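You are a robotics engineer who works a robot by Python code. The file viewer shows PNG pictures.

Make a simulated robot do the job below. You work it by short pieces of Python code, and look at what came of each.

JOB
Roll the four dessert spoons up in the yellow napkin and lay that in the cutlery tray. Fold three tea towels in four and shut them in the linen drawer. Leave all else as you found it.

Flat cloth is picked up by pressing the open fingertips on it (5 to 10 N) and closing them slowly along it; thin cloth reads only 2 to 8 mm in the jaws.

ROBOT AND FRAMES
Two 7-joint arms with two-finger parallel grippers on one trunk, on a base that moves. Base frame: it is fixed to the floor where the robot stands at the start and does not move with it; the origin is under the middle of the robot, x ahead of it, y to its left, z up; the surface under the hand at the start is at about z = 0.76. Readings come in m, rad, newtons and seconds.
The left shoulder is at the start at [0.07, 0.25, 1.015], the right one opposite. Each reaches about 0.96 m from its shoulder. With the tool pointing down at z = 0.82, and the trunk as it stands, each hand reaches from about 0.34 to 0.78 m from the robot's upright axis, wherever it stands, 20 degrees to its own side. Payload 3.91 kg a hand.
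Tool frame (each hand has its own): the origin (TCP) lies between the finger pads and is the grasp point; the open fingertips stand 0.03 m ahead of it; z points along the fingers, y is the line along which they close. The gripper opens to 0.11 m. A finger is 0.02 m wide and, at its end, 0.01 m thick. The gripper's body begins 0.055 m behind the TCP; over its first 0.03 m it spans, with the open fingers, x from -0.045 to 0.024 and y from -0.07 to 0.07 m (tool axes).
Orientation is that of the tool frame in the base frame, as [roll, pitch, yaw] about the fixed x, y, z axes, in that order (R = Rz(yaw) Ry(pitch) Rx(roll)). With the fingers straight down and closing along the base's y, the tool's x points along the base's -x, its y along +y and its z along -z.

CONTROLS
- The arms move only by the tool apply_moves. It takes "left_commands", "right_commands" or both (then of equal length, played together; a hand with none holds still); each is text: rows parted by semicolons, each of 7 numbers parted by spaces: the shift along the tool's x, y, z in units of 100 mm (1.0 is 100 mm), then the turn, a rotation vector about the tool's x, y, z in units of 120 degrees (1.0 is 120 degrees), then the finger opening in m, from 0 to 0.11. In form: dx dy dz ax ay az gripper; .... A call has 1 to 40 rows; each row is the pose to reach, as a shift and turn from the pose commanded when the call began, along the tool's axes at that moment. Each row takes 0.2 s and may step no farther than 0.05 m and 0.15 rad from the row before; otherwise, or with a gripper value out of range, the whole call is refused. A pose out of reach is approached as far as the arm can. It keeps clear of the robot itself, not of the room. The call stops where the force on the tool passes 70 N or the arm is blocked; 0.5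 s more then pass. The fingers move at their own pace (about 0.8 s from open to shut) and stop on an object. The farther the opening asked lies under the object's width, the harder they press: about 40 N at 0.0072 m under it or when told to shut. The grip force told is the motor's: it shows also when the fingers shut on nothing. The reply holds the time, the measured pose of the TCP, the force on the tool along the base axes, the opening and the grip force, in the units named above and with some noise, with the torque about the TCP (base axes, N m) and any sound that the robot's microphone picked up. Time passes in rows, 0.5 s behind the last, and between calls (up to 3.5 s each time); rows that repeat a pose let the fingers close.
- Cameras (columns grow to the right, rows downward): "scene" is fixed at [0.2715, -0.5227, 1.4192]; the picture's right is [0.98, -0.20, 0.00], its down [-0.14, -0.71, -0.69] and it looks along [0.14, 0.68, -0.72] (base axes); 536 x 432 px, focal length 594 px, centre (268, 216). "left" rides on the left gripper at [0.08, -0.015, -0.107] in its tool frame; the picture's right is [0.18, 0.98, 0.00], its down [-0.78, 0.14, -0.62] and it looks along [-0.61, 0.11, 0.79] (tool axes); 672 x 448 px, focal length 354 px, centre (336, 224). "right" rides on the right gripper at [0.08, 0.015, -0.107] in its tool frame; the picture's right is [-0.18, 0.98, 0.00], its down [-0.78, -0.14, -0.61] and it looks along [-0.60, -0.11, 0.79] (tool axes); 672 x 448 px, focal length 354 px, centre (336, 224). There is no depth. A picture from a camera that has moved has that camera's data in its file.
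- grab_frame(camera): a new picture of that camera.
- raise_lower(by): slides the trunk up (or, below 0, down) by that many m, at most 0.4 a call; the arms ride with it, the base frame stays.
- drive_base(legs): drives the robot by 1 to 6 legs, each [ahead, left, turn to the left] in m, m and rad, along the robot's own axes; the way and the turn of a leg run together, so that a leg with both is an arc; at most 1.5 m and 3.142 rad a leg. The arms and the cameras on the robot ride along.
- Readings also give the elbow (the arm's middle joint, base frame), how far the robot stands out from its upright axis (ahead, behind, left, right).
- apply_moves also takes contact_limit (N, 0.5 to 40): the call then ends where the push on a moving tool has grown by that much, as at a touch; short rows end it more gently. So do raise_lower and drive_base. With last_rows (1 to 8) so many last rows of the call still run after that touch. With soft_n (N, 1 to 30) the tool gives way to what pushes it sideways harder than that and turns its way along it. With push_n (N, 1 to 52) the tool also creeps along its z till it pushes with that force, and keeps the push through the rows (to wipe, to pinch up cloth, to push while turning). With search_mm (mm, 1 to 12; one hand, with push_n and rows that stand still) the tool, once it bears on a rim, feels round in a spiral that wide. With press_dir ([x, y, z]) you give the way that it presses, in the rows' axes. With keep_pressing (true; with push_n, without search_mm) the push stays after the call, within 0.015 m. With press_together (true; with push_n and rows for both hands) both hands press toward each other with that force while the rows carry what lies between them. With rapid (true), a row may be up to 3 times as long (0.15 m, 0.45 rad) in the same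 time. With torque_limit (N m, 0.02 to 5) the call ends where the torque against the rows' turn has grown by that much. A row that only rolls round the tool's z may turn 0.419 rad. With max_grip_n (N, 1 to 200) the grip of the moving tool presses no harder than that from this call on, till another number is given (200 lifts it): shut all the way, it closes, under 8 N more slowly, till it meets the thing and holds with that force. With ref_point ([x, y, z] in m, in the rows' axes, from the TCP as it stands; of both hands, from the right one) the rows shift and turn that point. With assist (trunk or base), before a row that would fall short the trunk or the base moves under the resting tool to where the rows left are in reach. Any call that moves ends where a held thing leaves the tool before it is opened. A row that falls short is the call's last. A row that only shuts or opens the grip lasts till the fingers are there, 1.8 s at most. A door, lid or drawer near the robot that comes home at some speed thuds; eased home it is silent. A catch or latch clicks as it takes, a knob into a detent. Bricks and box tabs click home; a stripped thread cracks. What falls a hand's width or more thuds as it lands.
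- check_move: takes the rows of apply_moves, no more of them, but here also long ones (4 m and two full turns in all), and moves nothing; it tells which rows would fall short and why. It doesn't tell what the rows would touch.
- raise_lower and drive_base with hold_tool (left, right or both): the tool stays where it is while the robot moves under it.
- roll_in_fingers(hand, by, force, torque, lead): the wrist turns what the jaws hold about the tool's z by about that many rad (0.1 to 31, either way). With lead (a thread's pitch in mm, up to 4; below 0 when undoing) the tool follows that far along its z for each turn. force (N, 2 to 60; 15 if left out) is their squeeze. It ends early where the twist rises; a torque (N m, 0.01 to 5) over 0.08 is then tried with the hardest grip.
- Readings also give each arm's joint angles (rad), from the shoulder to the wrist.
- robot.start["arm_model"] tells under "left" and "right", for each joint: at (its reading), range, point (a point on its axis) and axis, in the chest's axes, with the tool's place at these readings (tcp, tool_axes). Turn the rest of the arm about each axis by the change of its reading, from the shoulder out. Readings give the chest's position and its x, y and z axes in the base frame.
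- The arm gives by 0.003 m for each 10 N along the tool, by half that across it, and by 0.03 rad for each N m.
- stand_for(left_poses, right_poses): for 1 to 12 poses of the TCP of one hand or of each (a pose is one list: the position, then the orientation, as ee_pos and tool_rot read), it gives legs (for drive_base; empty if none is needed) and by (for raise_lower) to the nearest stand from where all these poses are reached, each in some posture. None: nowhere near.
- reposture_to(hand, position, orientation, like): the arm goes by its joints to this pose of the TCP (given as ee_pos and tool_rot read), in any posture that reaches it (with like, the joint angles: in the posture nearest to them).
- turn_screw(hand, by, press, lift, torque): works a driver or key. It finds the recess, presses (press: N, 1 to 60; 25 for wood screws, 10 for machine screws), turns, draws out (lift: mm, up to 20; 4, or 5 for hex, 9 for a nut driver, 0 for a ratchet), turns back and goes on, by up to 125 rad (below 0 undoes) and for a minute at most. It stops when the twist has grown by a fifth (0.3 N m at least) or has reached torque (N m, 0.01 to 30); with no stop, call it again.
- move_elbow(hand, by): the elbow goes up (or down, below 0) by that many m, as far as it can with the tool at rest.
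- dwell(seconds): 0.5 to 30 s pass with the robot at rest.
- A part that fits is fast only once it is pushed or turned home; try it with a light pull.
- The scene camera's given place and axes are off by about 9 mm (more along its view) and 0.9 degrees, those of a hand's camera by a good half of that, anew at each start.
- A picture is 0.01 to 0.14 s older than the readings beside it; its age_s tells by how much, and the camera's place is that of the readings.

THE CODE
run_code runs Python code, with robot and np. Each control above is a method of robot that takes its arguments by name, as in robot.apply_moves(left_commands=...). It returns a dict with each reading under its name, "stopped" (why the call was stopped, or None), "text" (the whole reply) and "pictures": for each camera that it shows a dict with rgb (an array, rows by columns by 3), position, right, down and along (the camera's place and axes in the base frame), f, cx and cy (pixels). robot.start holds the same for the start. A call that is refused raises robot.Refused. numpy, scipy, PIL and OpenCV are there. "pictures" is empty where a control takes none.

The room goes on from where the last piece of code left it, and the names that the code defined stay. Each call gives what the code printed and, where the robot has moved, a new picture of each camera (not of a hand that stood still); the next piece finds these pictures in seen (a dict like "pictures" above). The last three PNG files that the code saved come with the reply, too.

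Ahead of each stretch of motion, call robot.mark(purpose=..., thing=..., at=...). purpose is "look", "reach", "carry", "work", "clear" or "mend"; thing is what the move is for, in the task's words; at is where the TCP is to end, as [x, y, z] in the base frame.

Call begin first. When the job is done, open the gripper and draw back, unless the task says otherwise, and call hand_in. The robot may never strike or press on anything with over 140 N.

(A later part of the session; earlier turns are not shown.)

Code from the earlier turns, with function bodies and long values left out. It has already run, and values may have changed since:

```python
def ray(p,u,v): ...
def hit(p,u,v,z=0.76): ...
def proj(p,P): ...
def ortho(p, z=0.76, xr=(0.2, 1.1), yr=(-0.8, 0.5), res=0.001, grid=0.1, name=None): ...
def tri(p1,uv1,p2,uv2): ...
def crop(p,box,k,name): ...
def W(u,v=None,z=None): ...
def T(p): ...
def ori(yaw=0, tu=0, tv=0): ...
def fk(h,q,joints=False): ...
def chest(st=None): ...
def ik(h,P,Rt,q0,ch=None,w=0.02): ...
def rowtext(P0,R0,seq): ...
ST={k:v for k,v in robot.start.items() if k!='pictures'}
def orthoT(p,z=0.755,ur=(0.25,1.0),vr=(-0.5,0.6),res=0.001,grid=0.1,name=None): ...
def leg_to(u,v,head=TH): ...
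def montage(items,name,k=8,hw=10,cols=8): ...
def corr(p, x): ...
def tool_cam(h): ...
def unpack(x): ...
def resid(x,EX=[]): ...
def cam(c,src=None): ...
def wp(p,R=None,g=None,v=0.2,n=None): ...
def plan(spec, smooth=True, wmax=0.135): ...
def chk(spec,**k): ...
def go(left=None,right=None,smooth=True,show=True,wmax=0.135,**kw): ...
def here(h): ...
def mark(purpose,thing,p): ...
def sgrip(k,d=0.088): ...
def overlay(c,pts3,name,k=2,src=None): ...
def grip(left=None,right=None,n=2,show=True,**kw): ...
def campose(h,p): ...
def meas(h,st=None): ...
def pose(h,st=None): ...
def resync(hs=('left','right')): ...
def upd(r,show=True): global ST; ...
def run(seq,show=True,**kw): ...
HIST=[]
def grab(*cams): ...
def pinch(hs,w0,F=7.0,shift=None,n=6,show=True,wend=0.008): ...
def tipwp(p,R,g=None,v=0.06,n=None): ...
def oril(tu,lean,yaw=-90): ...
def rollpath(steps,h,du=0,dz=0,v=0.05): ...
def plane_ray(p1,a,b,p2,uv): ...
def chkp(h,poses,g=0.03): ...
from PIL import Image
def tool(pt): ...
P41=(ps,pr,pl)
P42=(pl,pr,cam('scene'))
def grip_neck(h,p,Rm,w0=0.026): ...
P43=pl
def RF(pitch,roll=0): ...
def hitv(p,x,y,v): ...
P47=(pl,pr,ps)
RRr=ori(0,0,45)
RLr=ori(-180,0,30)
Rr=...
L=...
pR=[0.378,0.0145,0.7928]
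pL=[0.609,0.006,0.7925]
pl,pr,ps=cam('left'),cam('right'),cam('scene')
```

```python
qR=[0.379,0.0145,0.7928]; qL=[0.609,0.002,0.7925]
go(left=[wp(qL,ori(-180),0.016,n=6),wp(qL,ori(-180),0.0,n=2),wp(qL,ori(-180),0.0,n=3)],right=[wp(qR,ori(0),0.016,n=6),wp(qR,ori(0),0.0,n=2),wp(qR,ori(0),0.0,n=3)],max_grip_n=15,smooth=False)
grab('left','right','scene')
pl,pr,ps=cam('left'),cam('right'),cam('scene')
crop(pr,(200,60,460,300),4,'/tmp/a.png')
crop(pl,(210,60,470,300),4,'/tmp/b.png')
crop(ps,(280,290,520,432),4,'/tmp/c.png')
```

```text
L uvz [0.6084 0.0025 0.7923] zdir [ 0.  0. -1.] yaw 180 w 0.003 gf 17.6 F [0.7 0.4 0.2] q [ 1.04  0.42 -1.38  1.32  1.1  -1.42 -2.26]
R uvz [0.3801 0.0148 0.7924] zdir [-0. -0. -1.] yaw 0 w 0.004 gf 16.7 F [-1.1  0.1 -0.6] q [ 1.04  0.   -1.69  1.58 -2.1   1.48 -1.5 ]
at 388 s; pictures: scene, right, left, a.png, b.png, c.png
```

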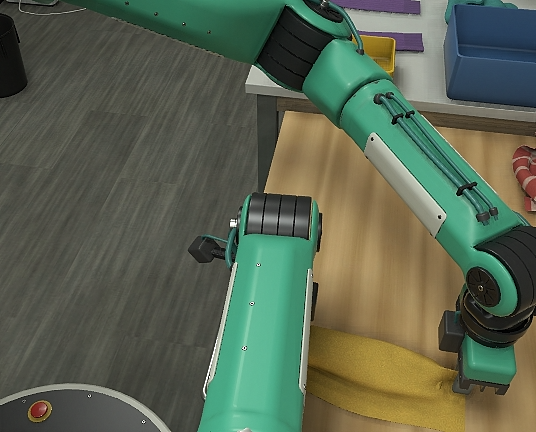

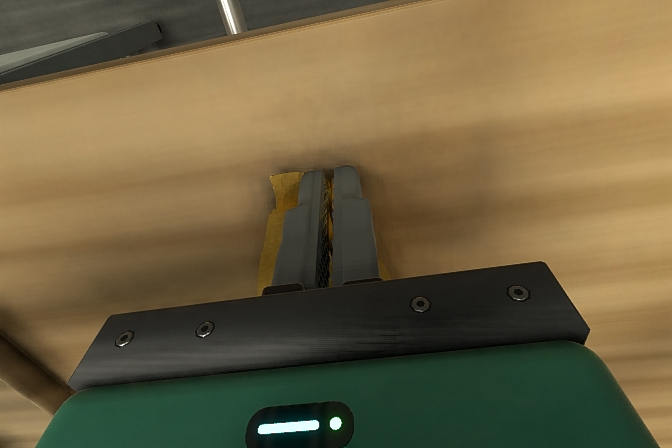

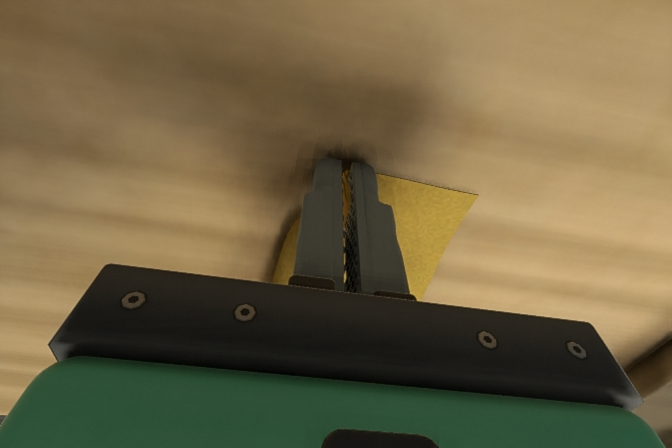

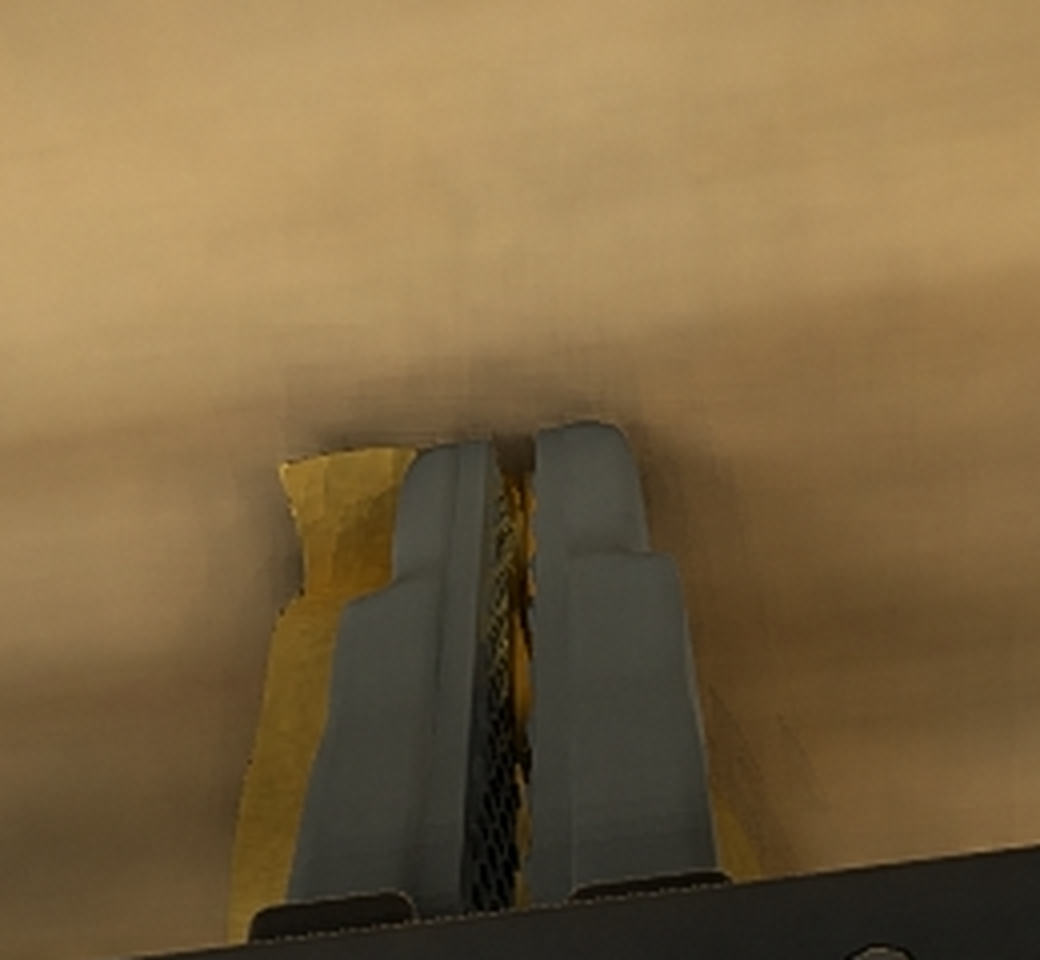

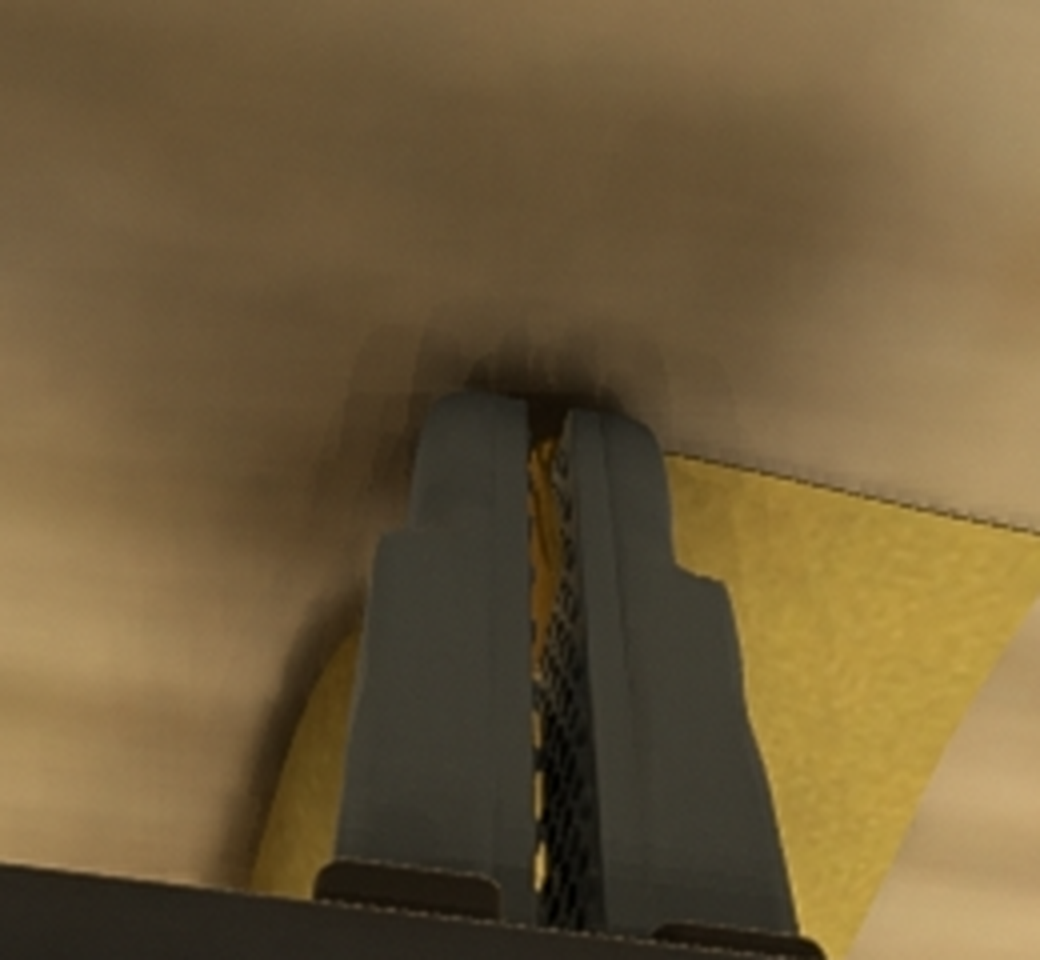

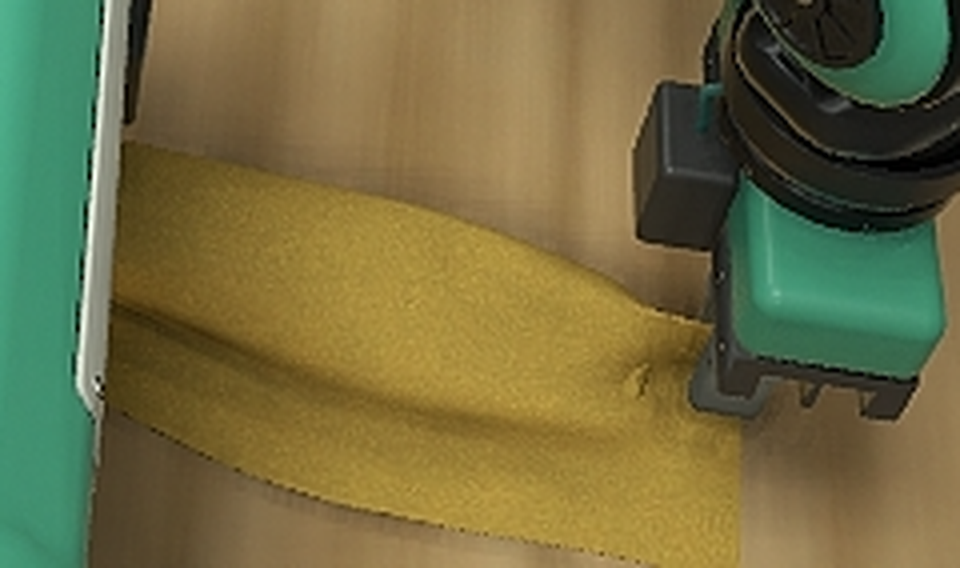

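```python
mark('carry','rolled napkin',[0.40,-0.305,0.80])
go(left=[wp([0.608,0.002,0.8225],ori(-180),v=0.04)],right=[wp([0.381,0.010,0.8225],ori(0),v=0.04)])
grab('left','right','scene')
pl,pr,ps=cam('left'),cam('right'),cam('scene')
crop(ps,(280,290,520,432),4,'/tmp/c.png')
print(ST['left_ft_force'],ST['right_ft_force'])
```

```text
L uvz [0.6084 0.003  0.8211] zdir [ 0.  0. -1.] yaw 180 w 0.003 gf 17.7 F [ 1.4 -0.4 -0.7] q [ 1.07  0.44 -1.36  1.38  1.12 -1.47 -2.24]
R uvz [0.3802 0.0094 0.8229] zdir [-0.01 -0.   -1.  ] yaw -0 w 0.004 gf 17.2 F [-1.4 -0.9 -0.8] q [ 1.08  0.02 -1.66  1.64 -2.07  1.52 -1.48]
[1.2, -0.9, -0.7] [-1.6, -0.3, -0.8]
at 389 s; pictures: scene, right, left, c.png
```

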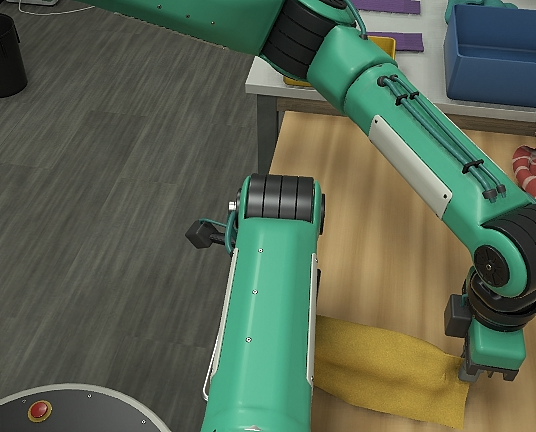

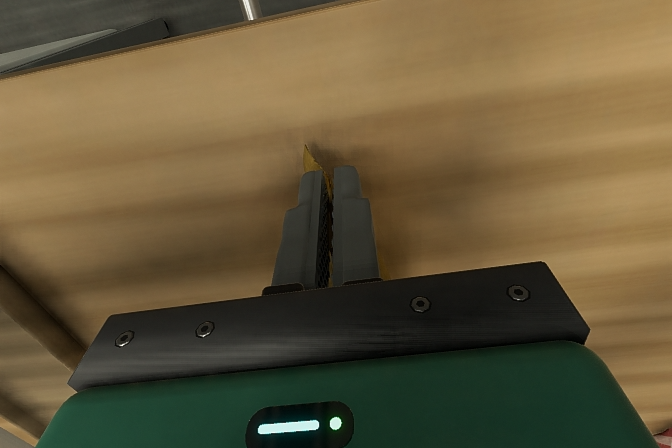

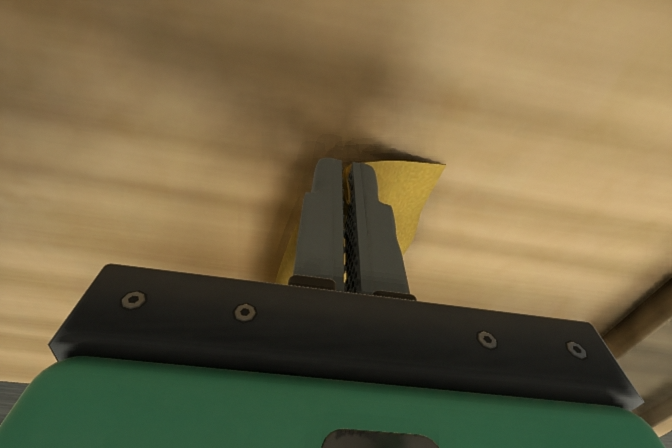

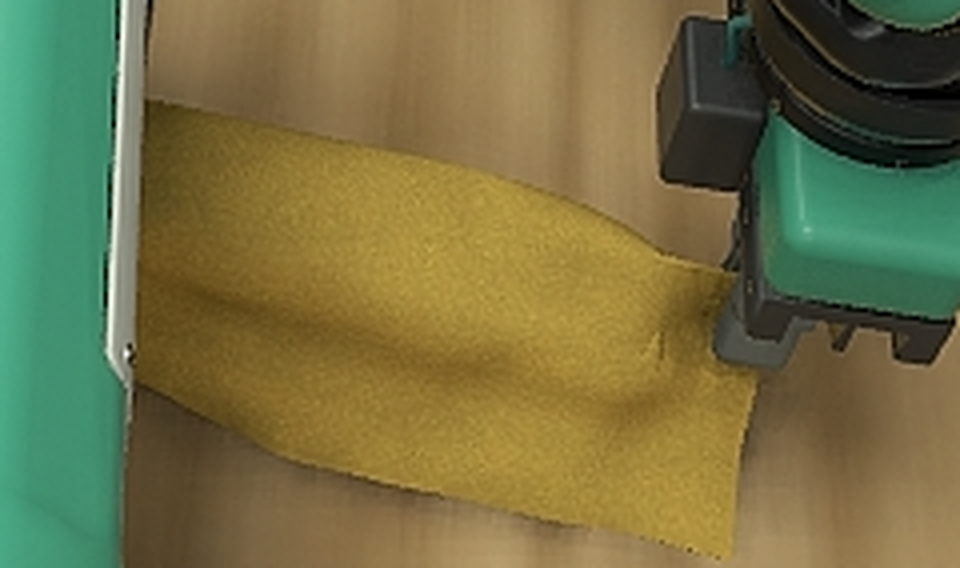

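```python
def both(u0,v,z,s,tv=0,dv=0.004):
    return wp([u0+0.227,v-dv,z],ori(-180,0,tv),v=s),wp([u0,v+dv,z],ori(0,0,tv),v=s)
pts=[both(0.382,-0.01,0.85,0.06),both(0.392,-0.17,0.853,0.11)]
L=[a for a,b in pts]; Rr=[b for a,b in pts]
rest=[both(0.395,-0.245,0.846,0.06),both(0.395,-0.27,0.825,0.04),both(0.395,-0.305,0.80,0.04)]
chk({'left':L+[a for a,b in rest],'right':Rr+[b for a,b in rest]})
```

```text
29 rows: left hand would fall short: row 28, 29 (row 28: the arm would meet the robot's body; short by 0.006 m and 0.0 rad; the last pose is in reach with the trunk moved by -0.05 m; with assist the robot looks for a place from which the rows are in reach)
at 390 s; pictures: scene
```

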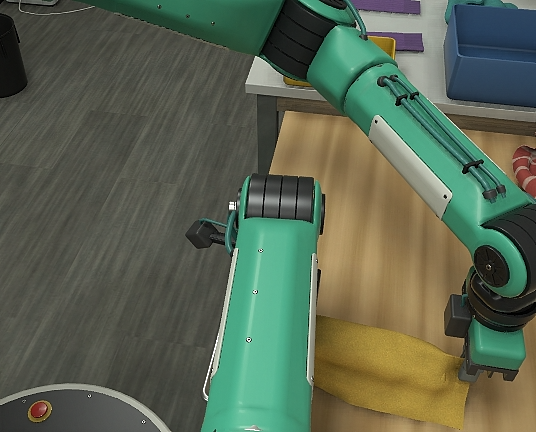

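```python
for u0,vend in [(0.385,-0.305),(0.385,-0.298),(0.38,-0.305)]:
    pts=[both(0.382,-0.01,0.85,0.06),both(u0,-0.17,0.853,0.11),both(u0,-0.245,0.846,0.06),both(u0,-0.27,0.825,0.04),both(u0,vend,0.80,0.04)]
    chk({'left':[a for a,b in pts],'right':[b for a,b in pts]})
orthoT(P41[2] if False else P42[1],z=0.78,ur=(0.32,0.72),vr=(-0.40,-0.18),res=0.0005,grid=0.02,name='/tmp/o.png') if False else None
print(type(HIST), len(HIST))
```

```text
29 rows: every row is in reach
28 rows: every row is in reach
29 rows: every row is in reach
<class 'list'> 83
at 390 s; pictures: scene
```

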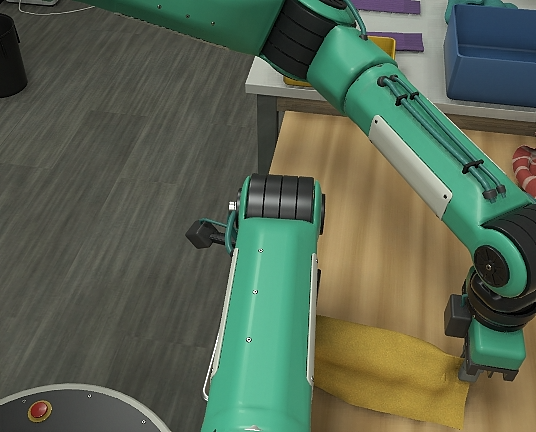

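```python
pts=[both(0.382,-0.01,0.85,0.06),both(0.385,-0.17,0.853,0.11),both(0.385,-0.21,0.852,0.07)]
go(left=[a for a,b in pts],right=[b for a,b in pts])
grab('left','right','scene')
pl,pr,ps=cam('left'),cam('right'),cam('scene')
orthoT(pr,z=0.78,ur=(0.32,0.56),vr=(-0.40,-0.14),res=0.0003,grid=0.02,name='/tmp/o.png')
orthoT(pl,z=0.78,ur=(0.46,0.72),vr=(-0.40,-0.14),res=0.0003,grid=0.02,name='/tmp/o2.png')
```

```text
L uvz [ 0.6111 -0.2169  0.8522] zdir [ 0.  0. -1.] yaw 180 w 0.003 gf 17.4 F [ 1.4 -0.5 -0.5] q [ 1.14 -0.04 -1.38  1.02  1.09 -1.52 -2.11]
R uvz [ 0.3857 -0.2068  0.8539] zdir [-0.  0. -1.] yaw 0 w 0.004 gf 16.9 F [-1.8  0.9 -1.1] q [ 1.13  0.57 -1.65  2.08 -2.06  1.48 -1.6 ]
at 393 s; pictures: scene, right, left, o.png, o2.png
```

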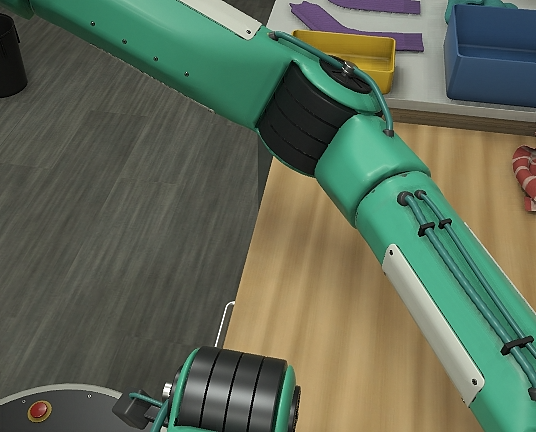

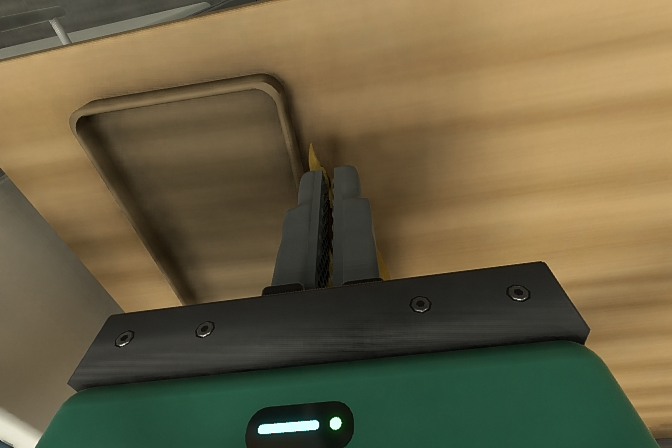

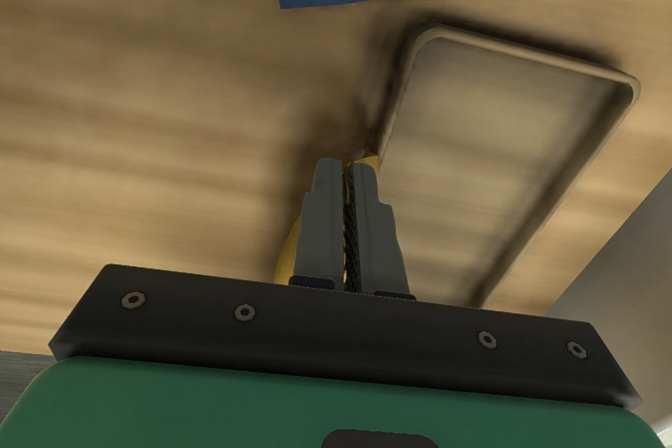

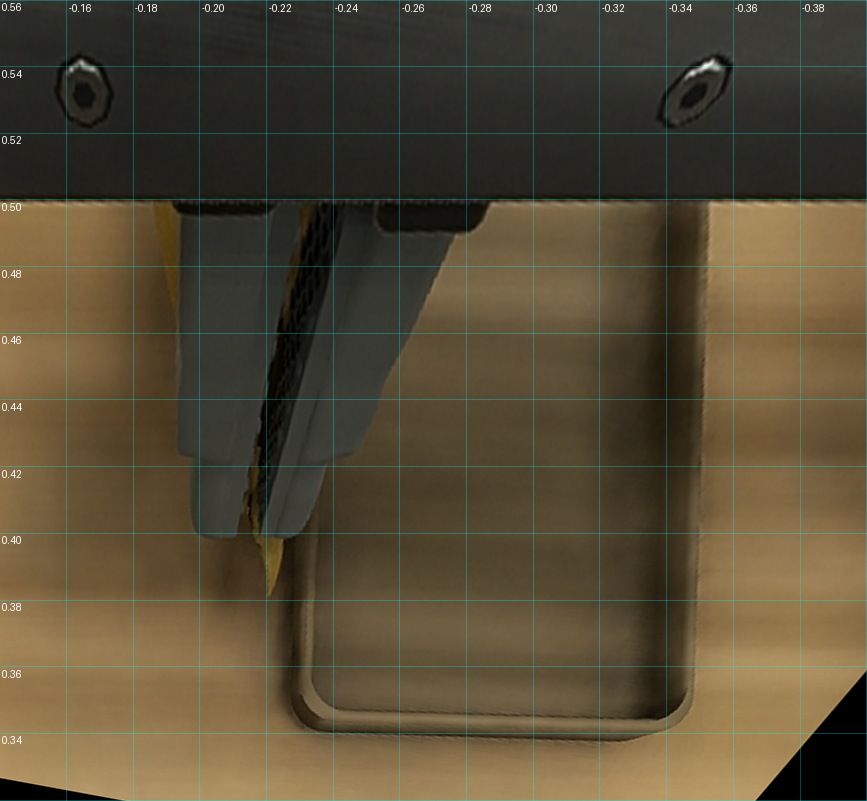

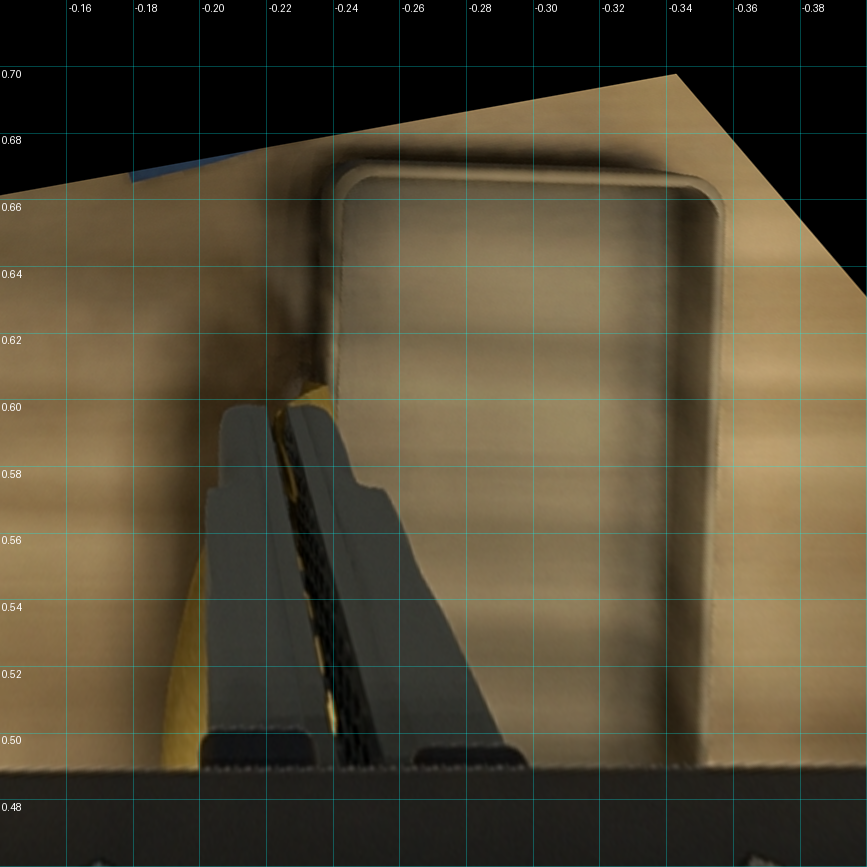

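```python
path=[(-0.245,0.815,0,0.06),(-0.268,0.796,6,0.04),(-0.286,0.780,16,0.035),(-0.303,0.7705,26,0.035)]
L=[tipwp([0.612,v-0.004,z],ori(-180),v=s) for v,z,tv,s in path]
Rr=[tipwp([0.386,v+0.004+0.012*tv/26,z+0.002*tv/26],ori(0,0,tv),v=s) for v,z,tv,s in path]
chk({'left':L,'right':Rr})
go(left=L,right=Rr)
grab('left','right')
```

```text
14 rows: every row is in reach
L uvz [ 0.6135 -0.3079  0.8007] zdir [ 0. -0. -1.] yaw 180 w 0.003 gf 17.4 F [1.3 0.4 0.7] q [ 1.15 -0.37 -1.51  0.5   1.19 -1.33 -2.24]
R uvz [ 0.3855 -0.2995  0.7995] zdir [ 0.    0.44 -0.9 ] yaw -0 w 0.004 gf 17.4 F [-1.1  0.5  0. ] q [ 0.94  0.99 -1.6   2.06 -1.94  0.85 -2.07]
at 397 s; pictures: scene, right, left
```

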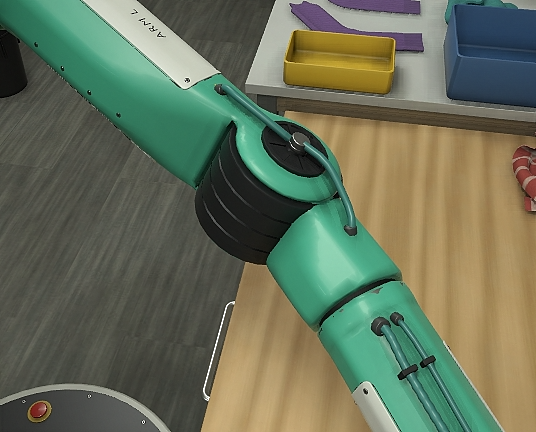

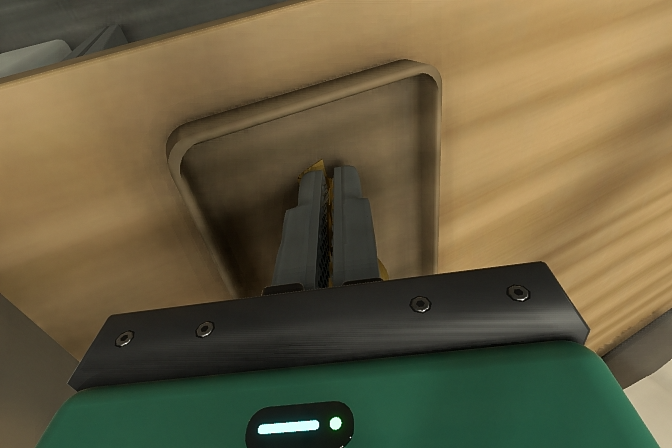

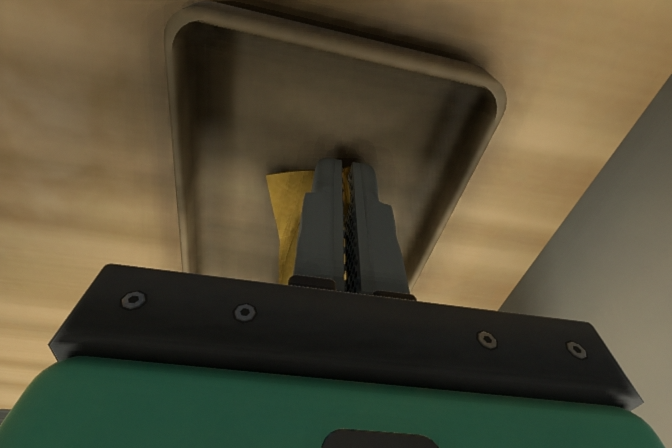

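```python
mark('clear','rolled napkin',[0.37,-0.29,0.90])
pl_=here('left'); pr_=here('right'); RRr=ori(0,0,26)
L=[wp(pl_,ori(-180),0.014,n=1),wp(pl_+[0,0,0.002],ori(-180),0.036,n=2),wp(pl_+[0.008,0.002,0.05],ori(-180),0.04,v=0.08),wp([0.60,-0.27,0.91],ori(-180),0.07,v=0.12)]
Rr=[wp(pr_+[0,0,0.002],RRr,0.014,n=1),wp(pr_+[-0.002,0,0.007],RRr,0.036,n=2),wp(pr_+[-0.016,-0.015,0.055],ori(0,0,20),0.04,v=0.08),wp([0.365,-0.30,0.91],ori(0,0,0),0.07,v=0.12)]
chk({'left':L,'right':Rr})
go(left=L,right=Rr,max_grip_n=200)
grab('left','right')
pl,pr=cam('left'),cam('right'); P49=(pl,pr)
crop(pr,(220,40,460,300),4,'/tmp/a.png')
crop(pl,(220,0,460,300),4,'/tmp/b.png')
```

```text
11 rows: every row is in reach
L uvz [ 0.599  -0.2709  0.9101] zdir [-0. -0. -1.] yaw -180 w 0.07 gf 0.0 F [-0.9 -0.7 -0.2] q [ 1.28 -0.13 -1.46  0.99  1.25 -1.53 -2.02]
R uvz [ 0.365  -0.2984  0.9109] zdir [ 0.01 -0.   -1.  ] yaw -0 w 0.0703 gf 0.1 F [ 0.1 -0.9 -1.2] q [ 1.19  0.86 -1.59  2.29 -1.96  1.51 -1.68]
at 400 s; pictures: scene, right, left, a.png, b.png
```

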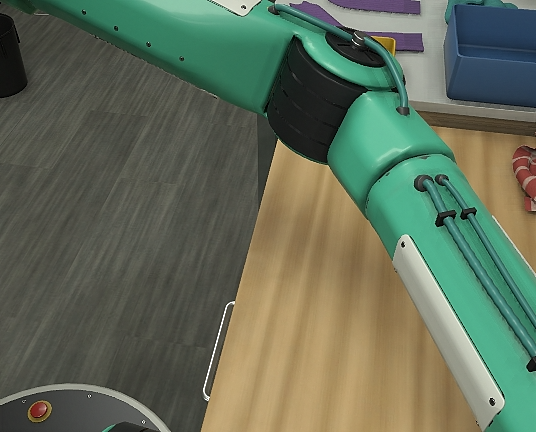

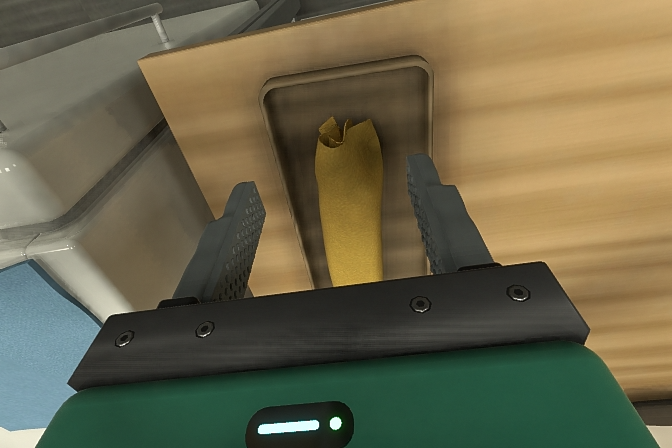

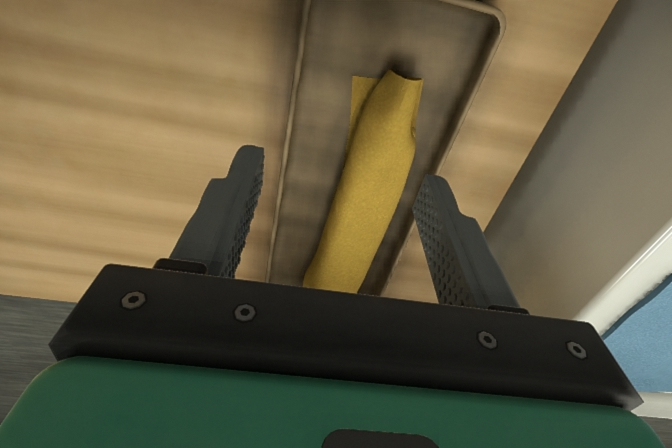

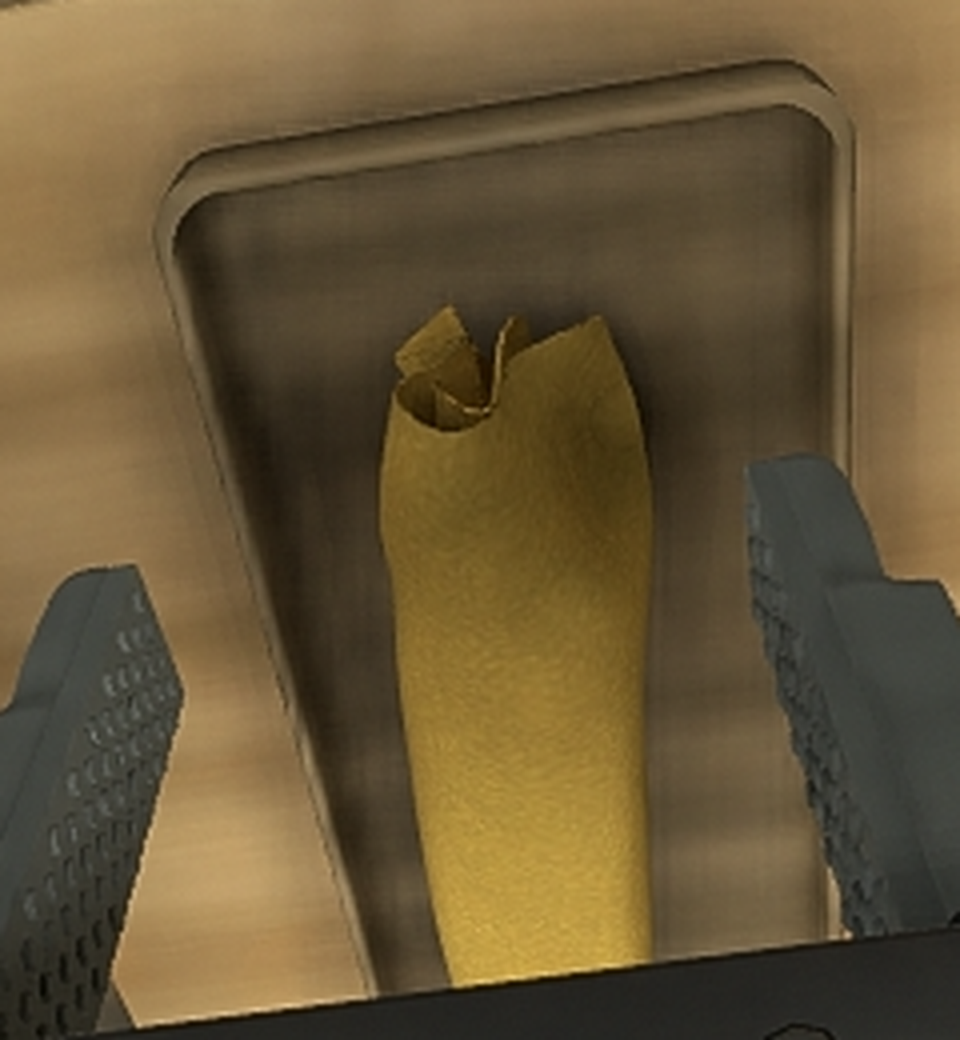

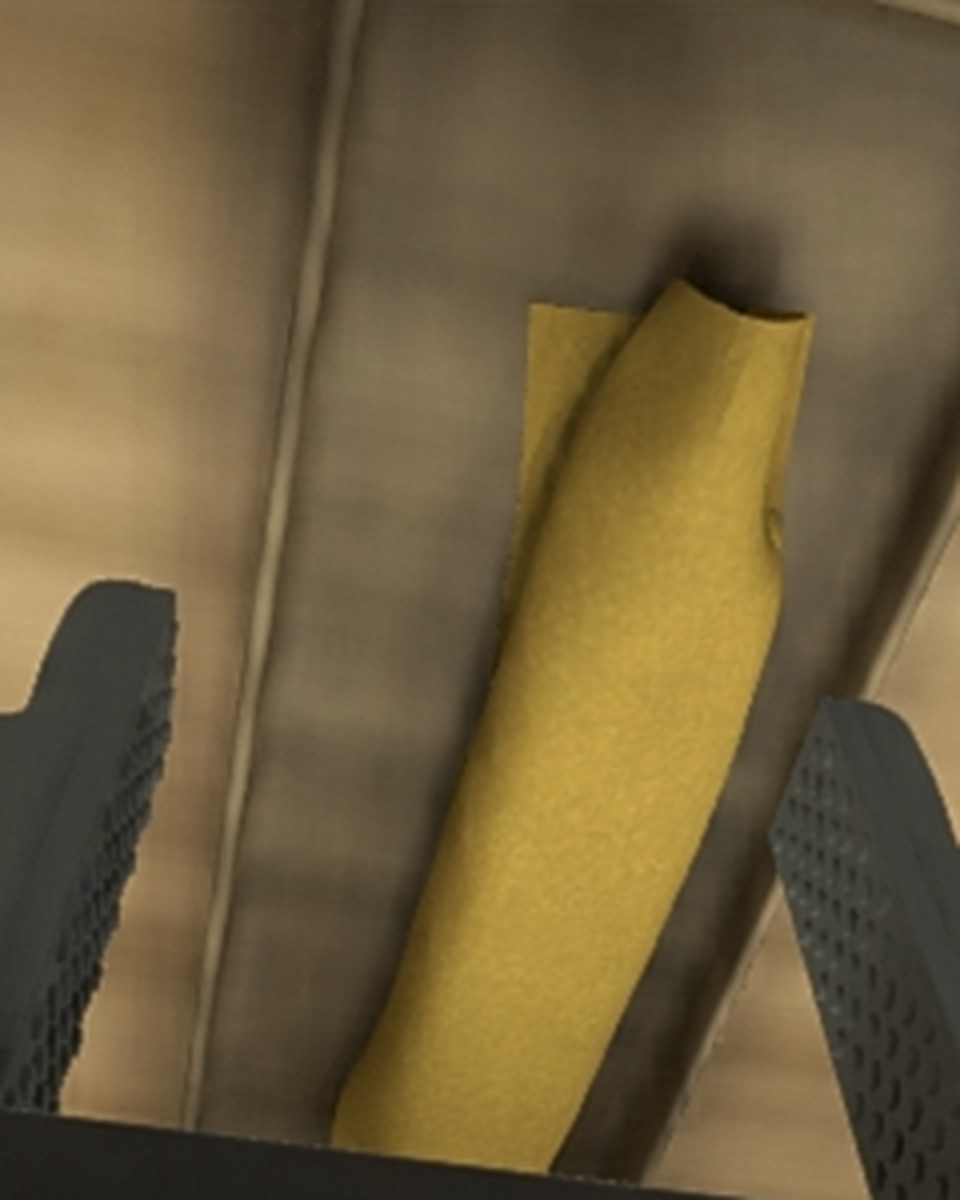

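```python
ps=P42[2]
crop(ps,(180,280,280,420),7,'/tmp/a.png')
crop(P43,(330,160,430,300),7,'/tmp/b.png')
p0=robot.start['pictures']
print(p0.keys())
ims=[Image.fromarray(P41[2]['rgb']),Image.fromarray(P42[1]['rgb'])]
print([ (i,list(h.keys()) if isinstance(h,dict) else type(h)) for i,h in enumerate(HIST[:3])])
```

```text
dict_keys(['scene', 'right', 'left'])
[(0, ['scene', 'right', 'left']), (1, ['scene', 'right', 'left']), (2, ['scene', 'right', 'left'])]
at 400 s; pictures: a.png, b.png
```

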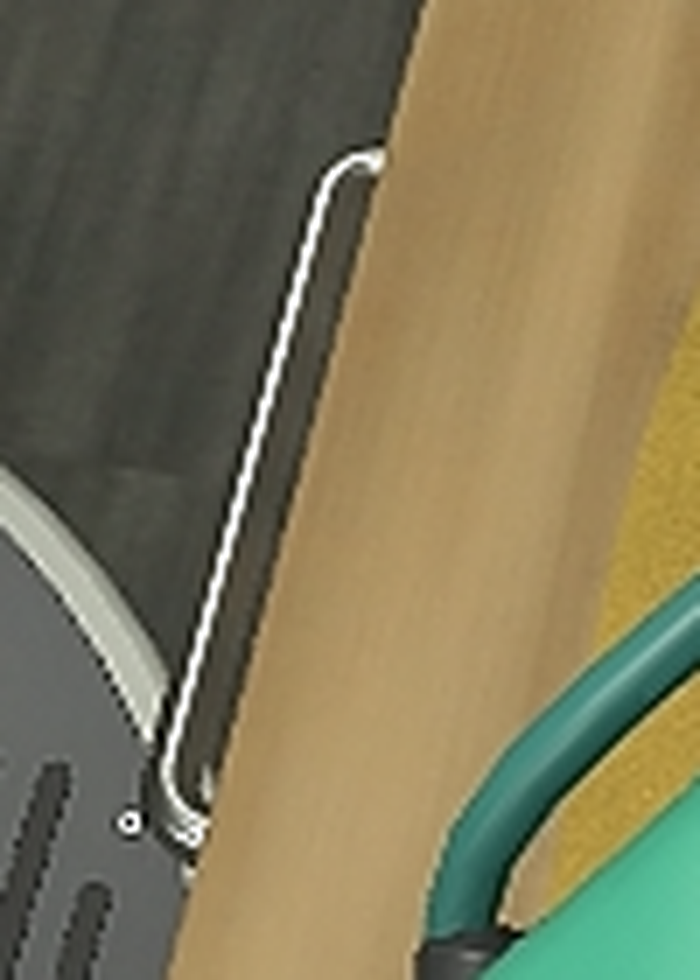

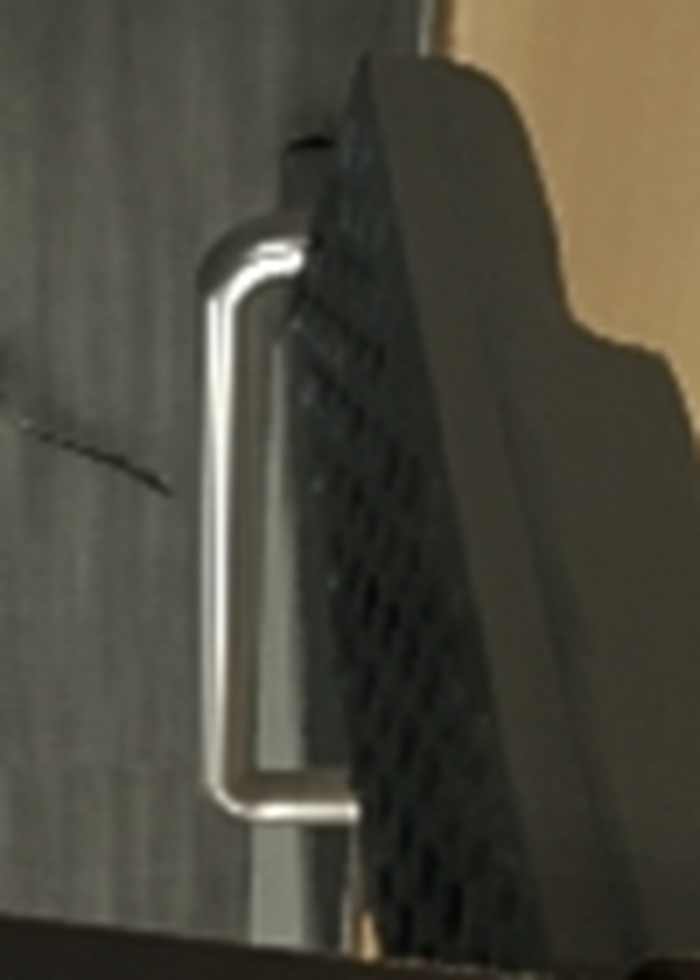

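```python
for a,b in [((180+332/7,280+175/7),(330+240/7,160+268/7)),((180+165/7,280+800/7),(330+235/7,160+797/7))]:
    r_=tri(ps,a,P43,b); print(T(r_[0]),r_[1])
def sheet(ims,name,cols=3,w=560):
    ims=[Image.fromarray(i) if not isinstance(i,Image.Image) else i for i in ims]
    ims=[i.resize((w,int(i.height*w/i.width))) for i in ims]; h=max(i.height for i in ims); rows=(len(ims)+cols-1)//cols
    S=Image.new('RGB',(cols*w,rows*h))
    for k,i in enumerate(ims): S.paste(i,((k%cols)*w,(k//cols)*h))
    S.save(name)
sheet([HIST[i][c]['rgb'] for i in (0,1,2) for c in ('scene','left','right')],'/tmp/a.png')
sheet([HIST[i][c]['rgb'] for i in (3,4,5) for c in ('scene','left','right') if c in HIST[i]],'/tmp/b.png')
```

```text
[0.2878 0.1254 0.6807] 0.0044903064193873654
[ 0.2895 -0.0248  0.6828] 0.005543956843985535
at 400 s; pictures: a.png, b.png
```

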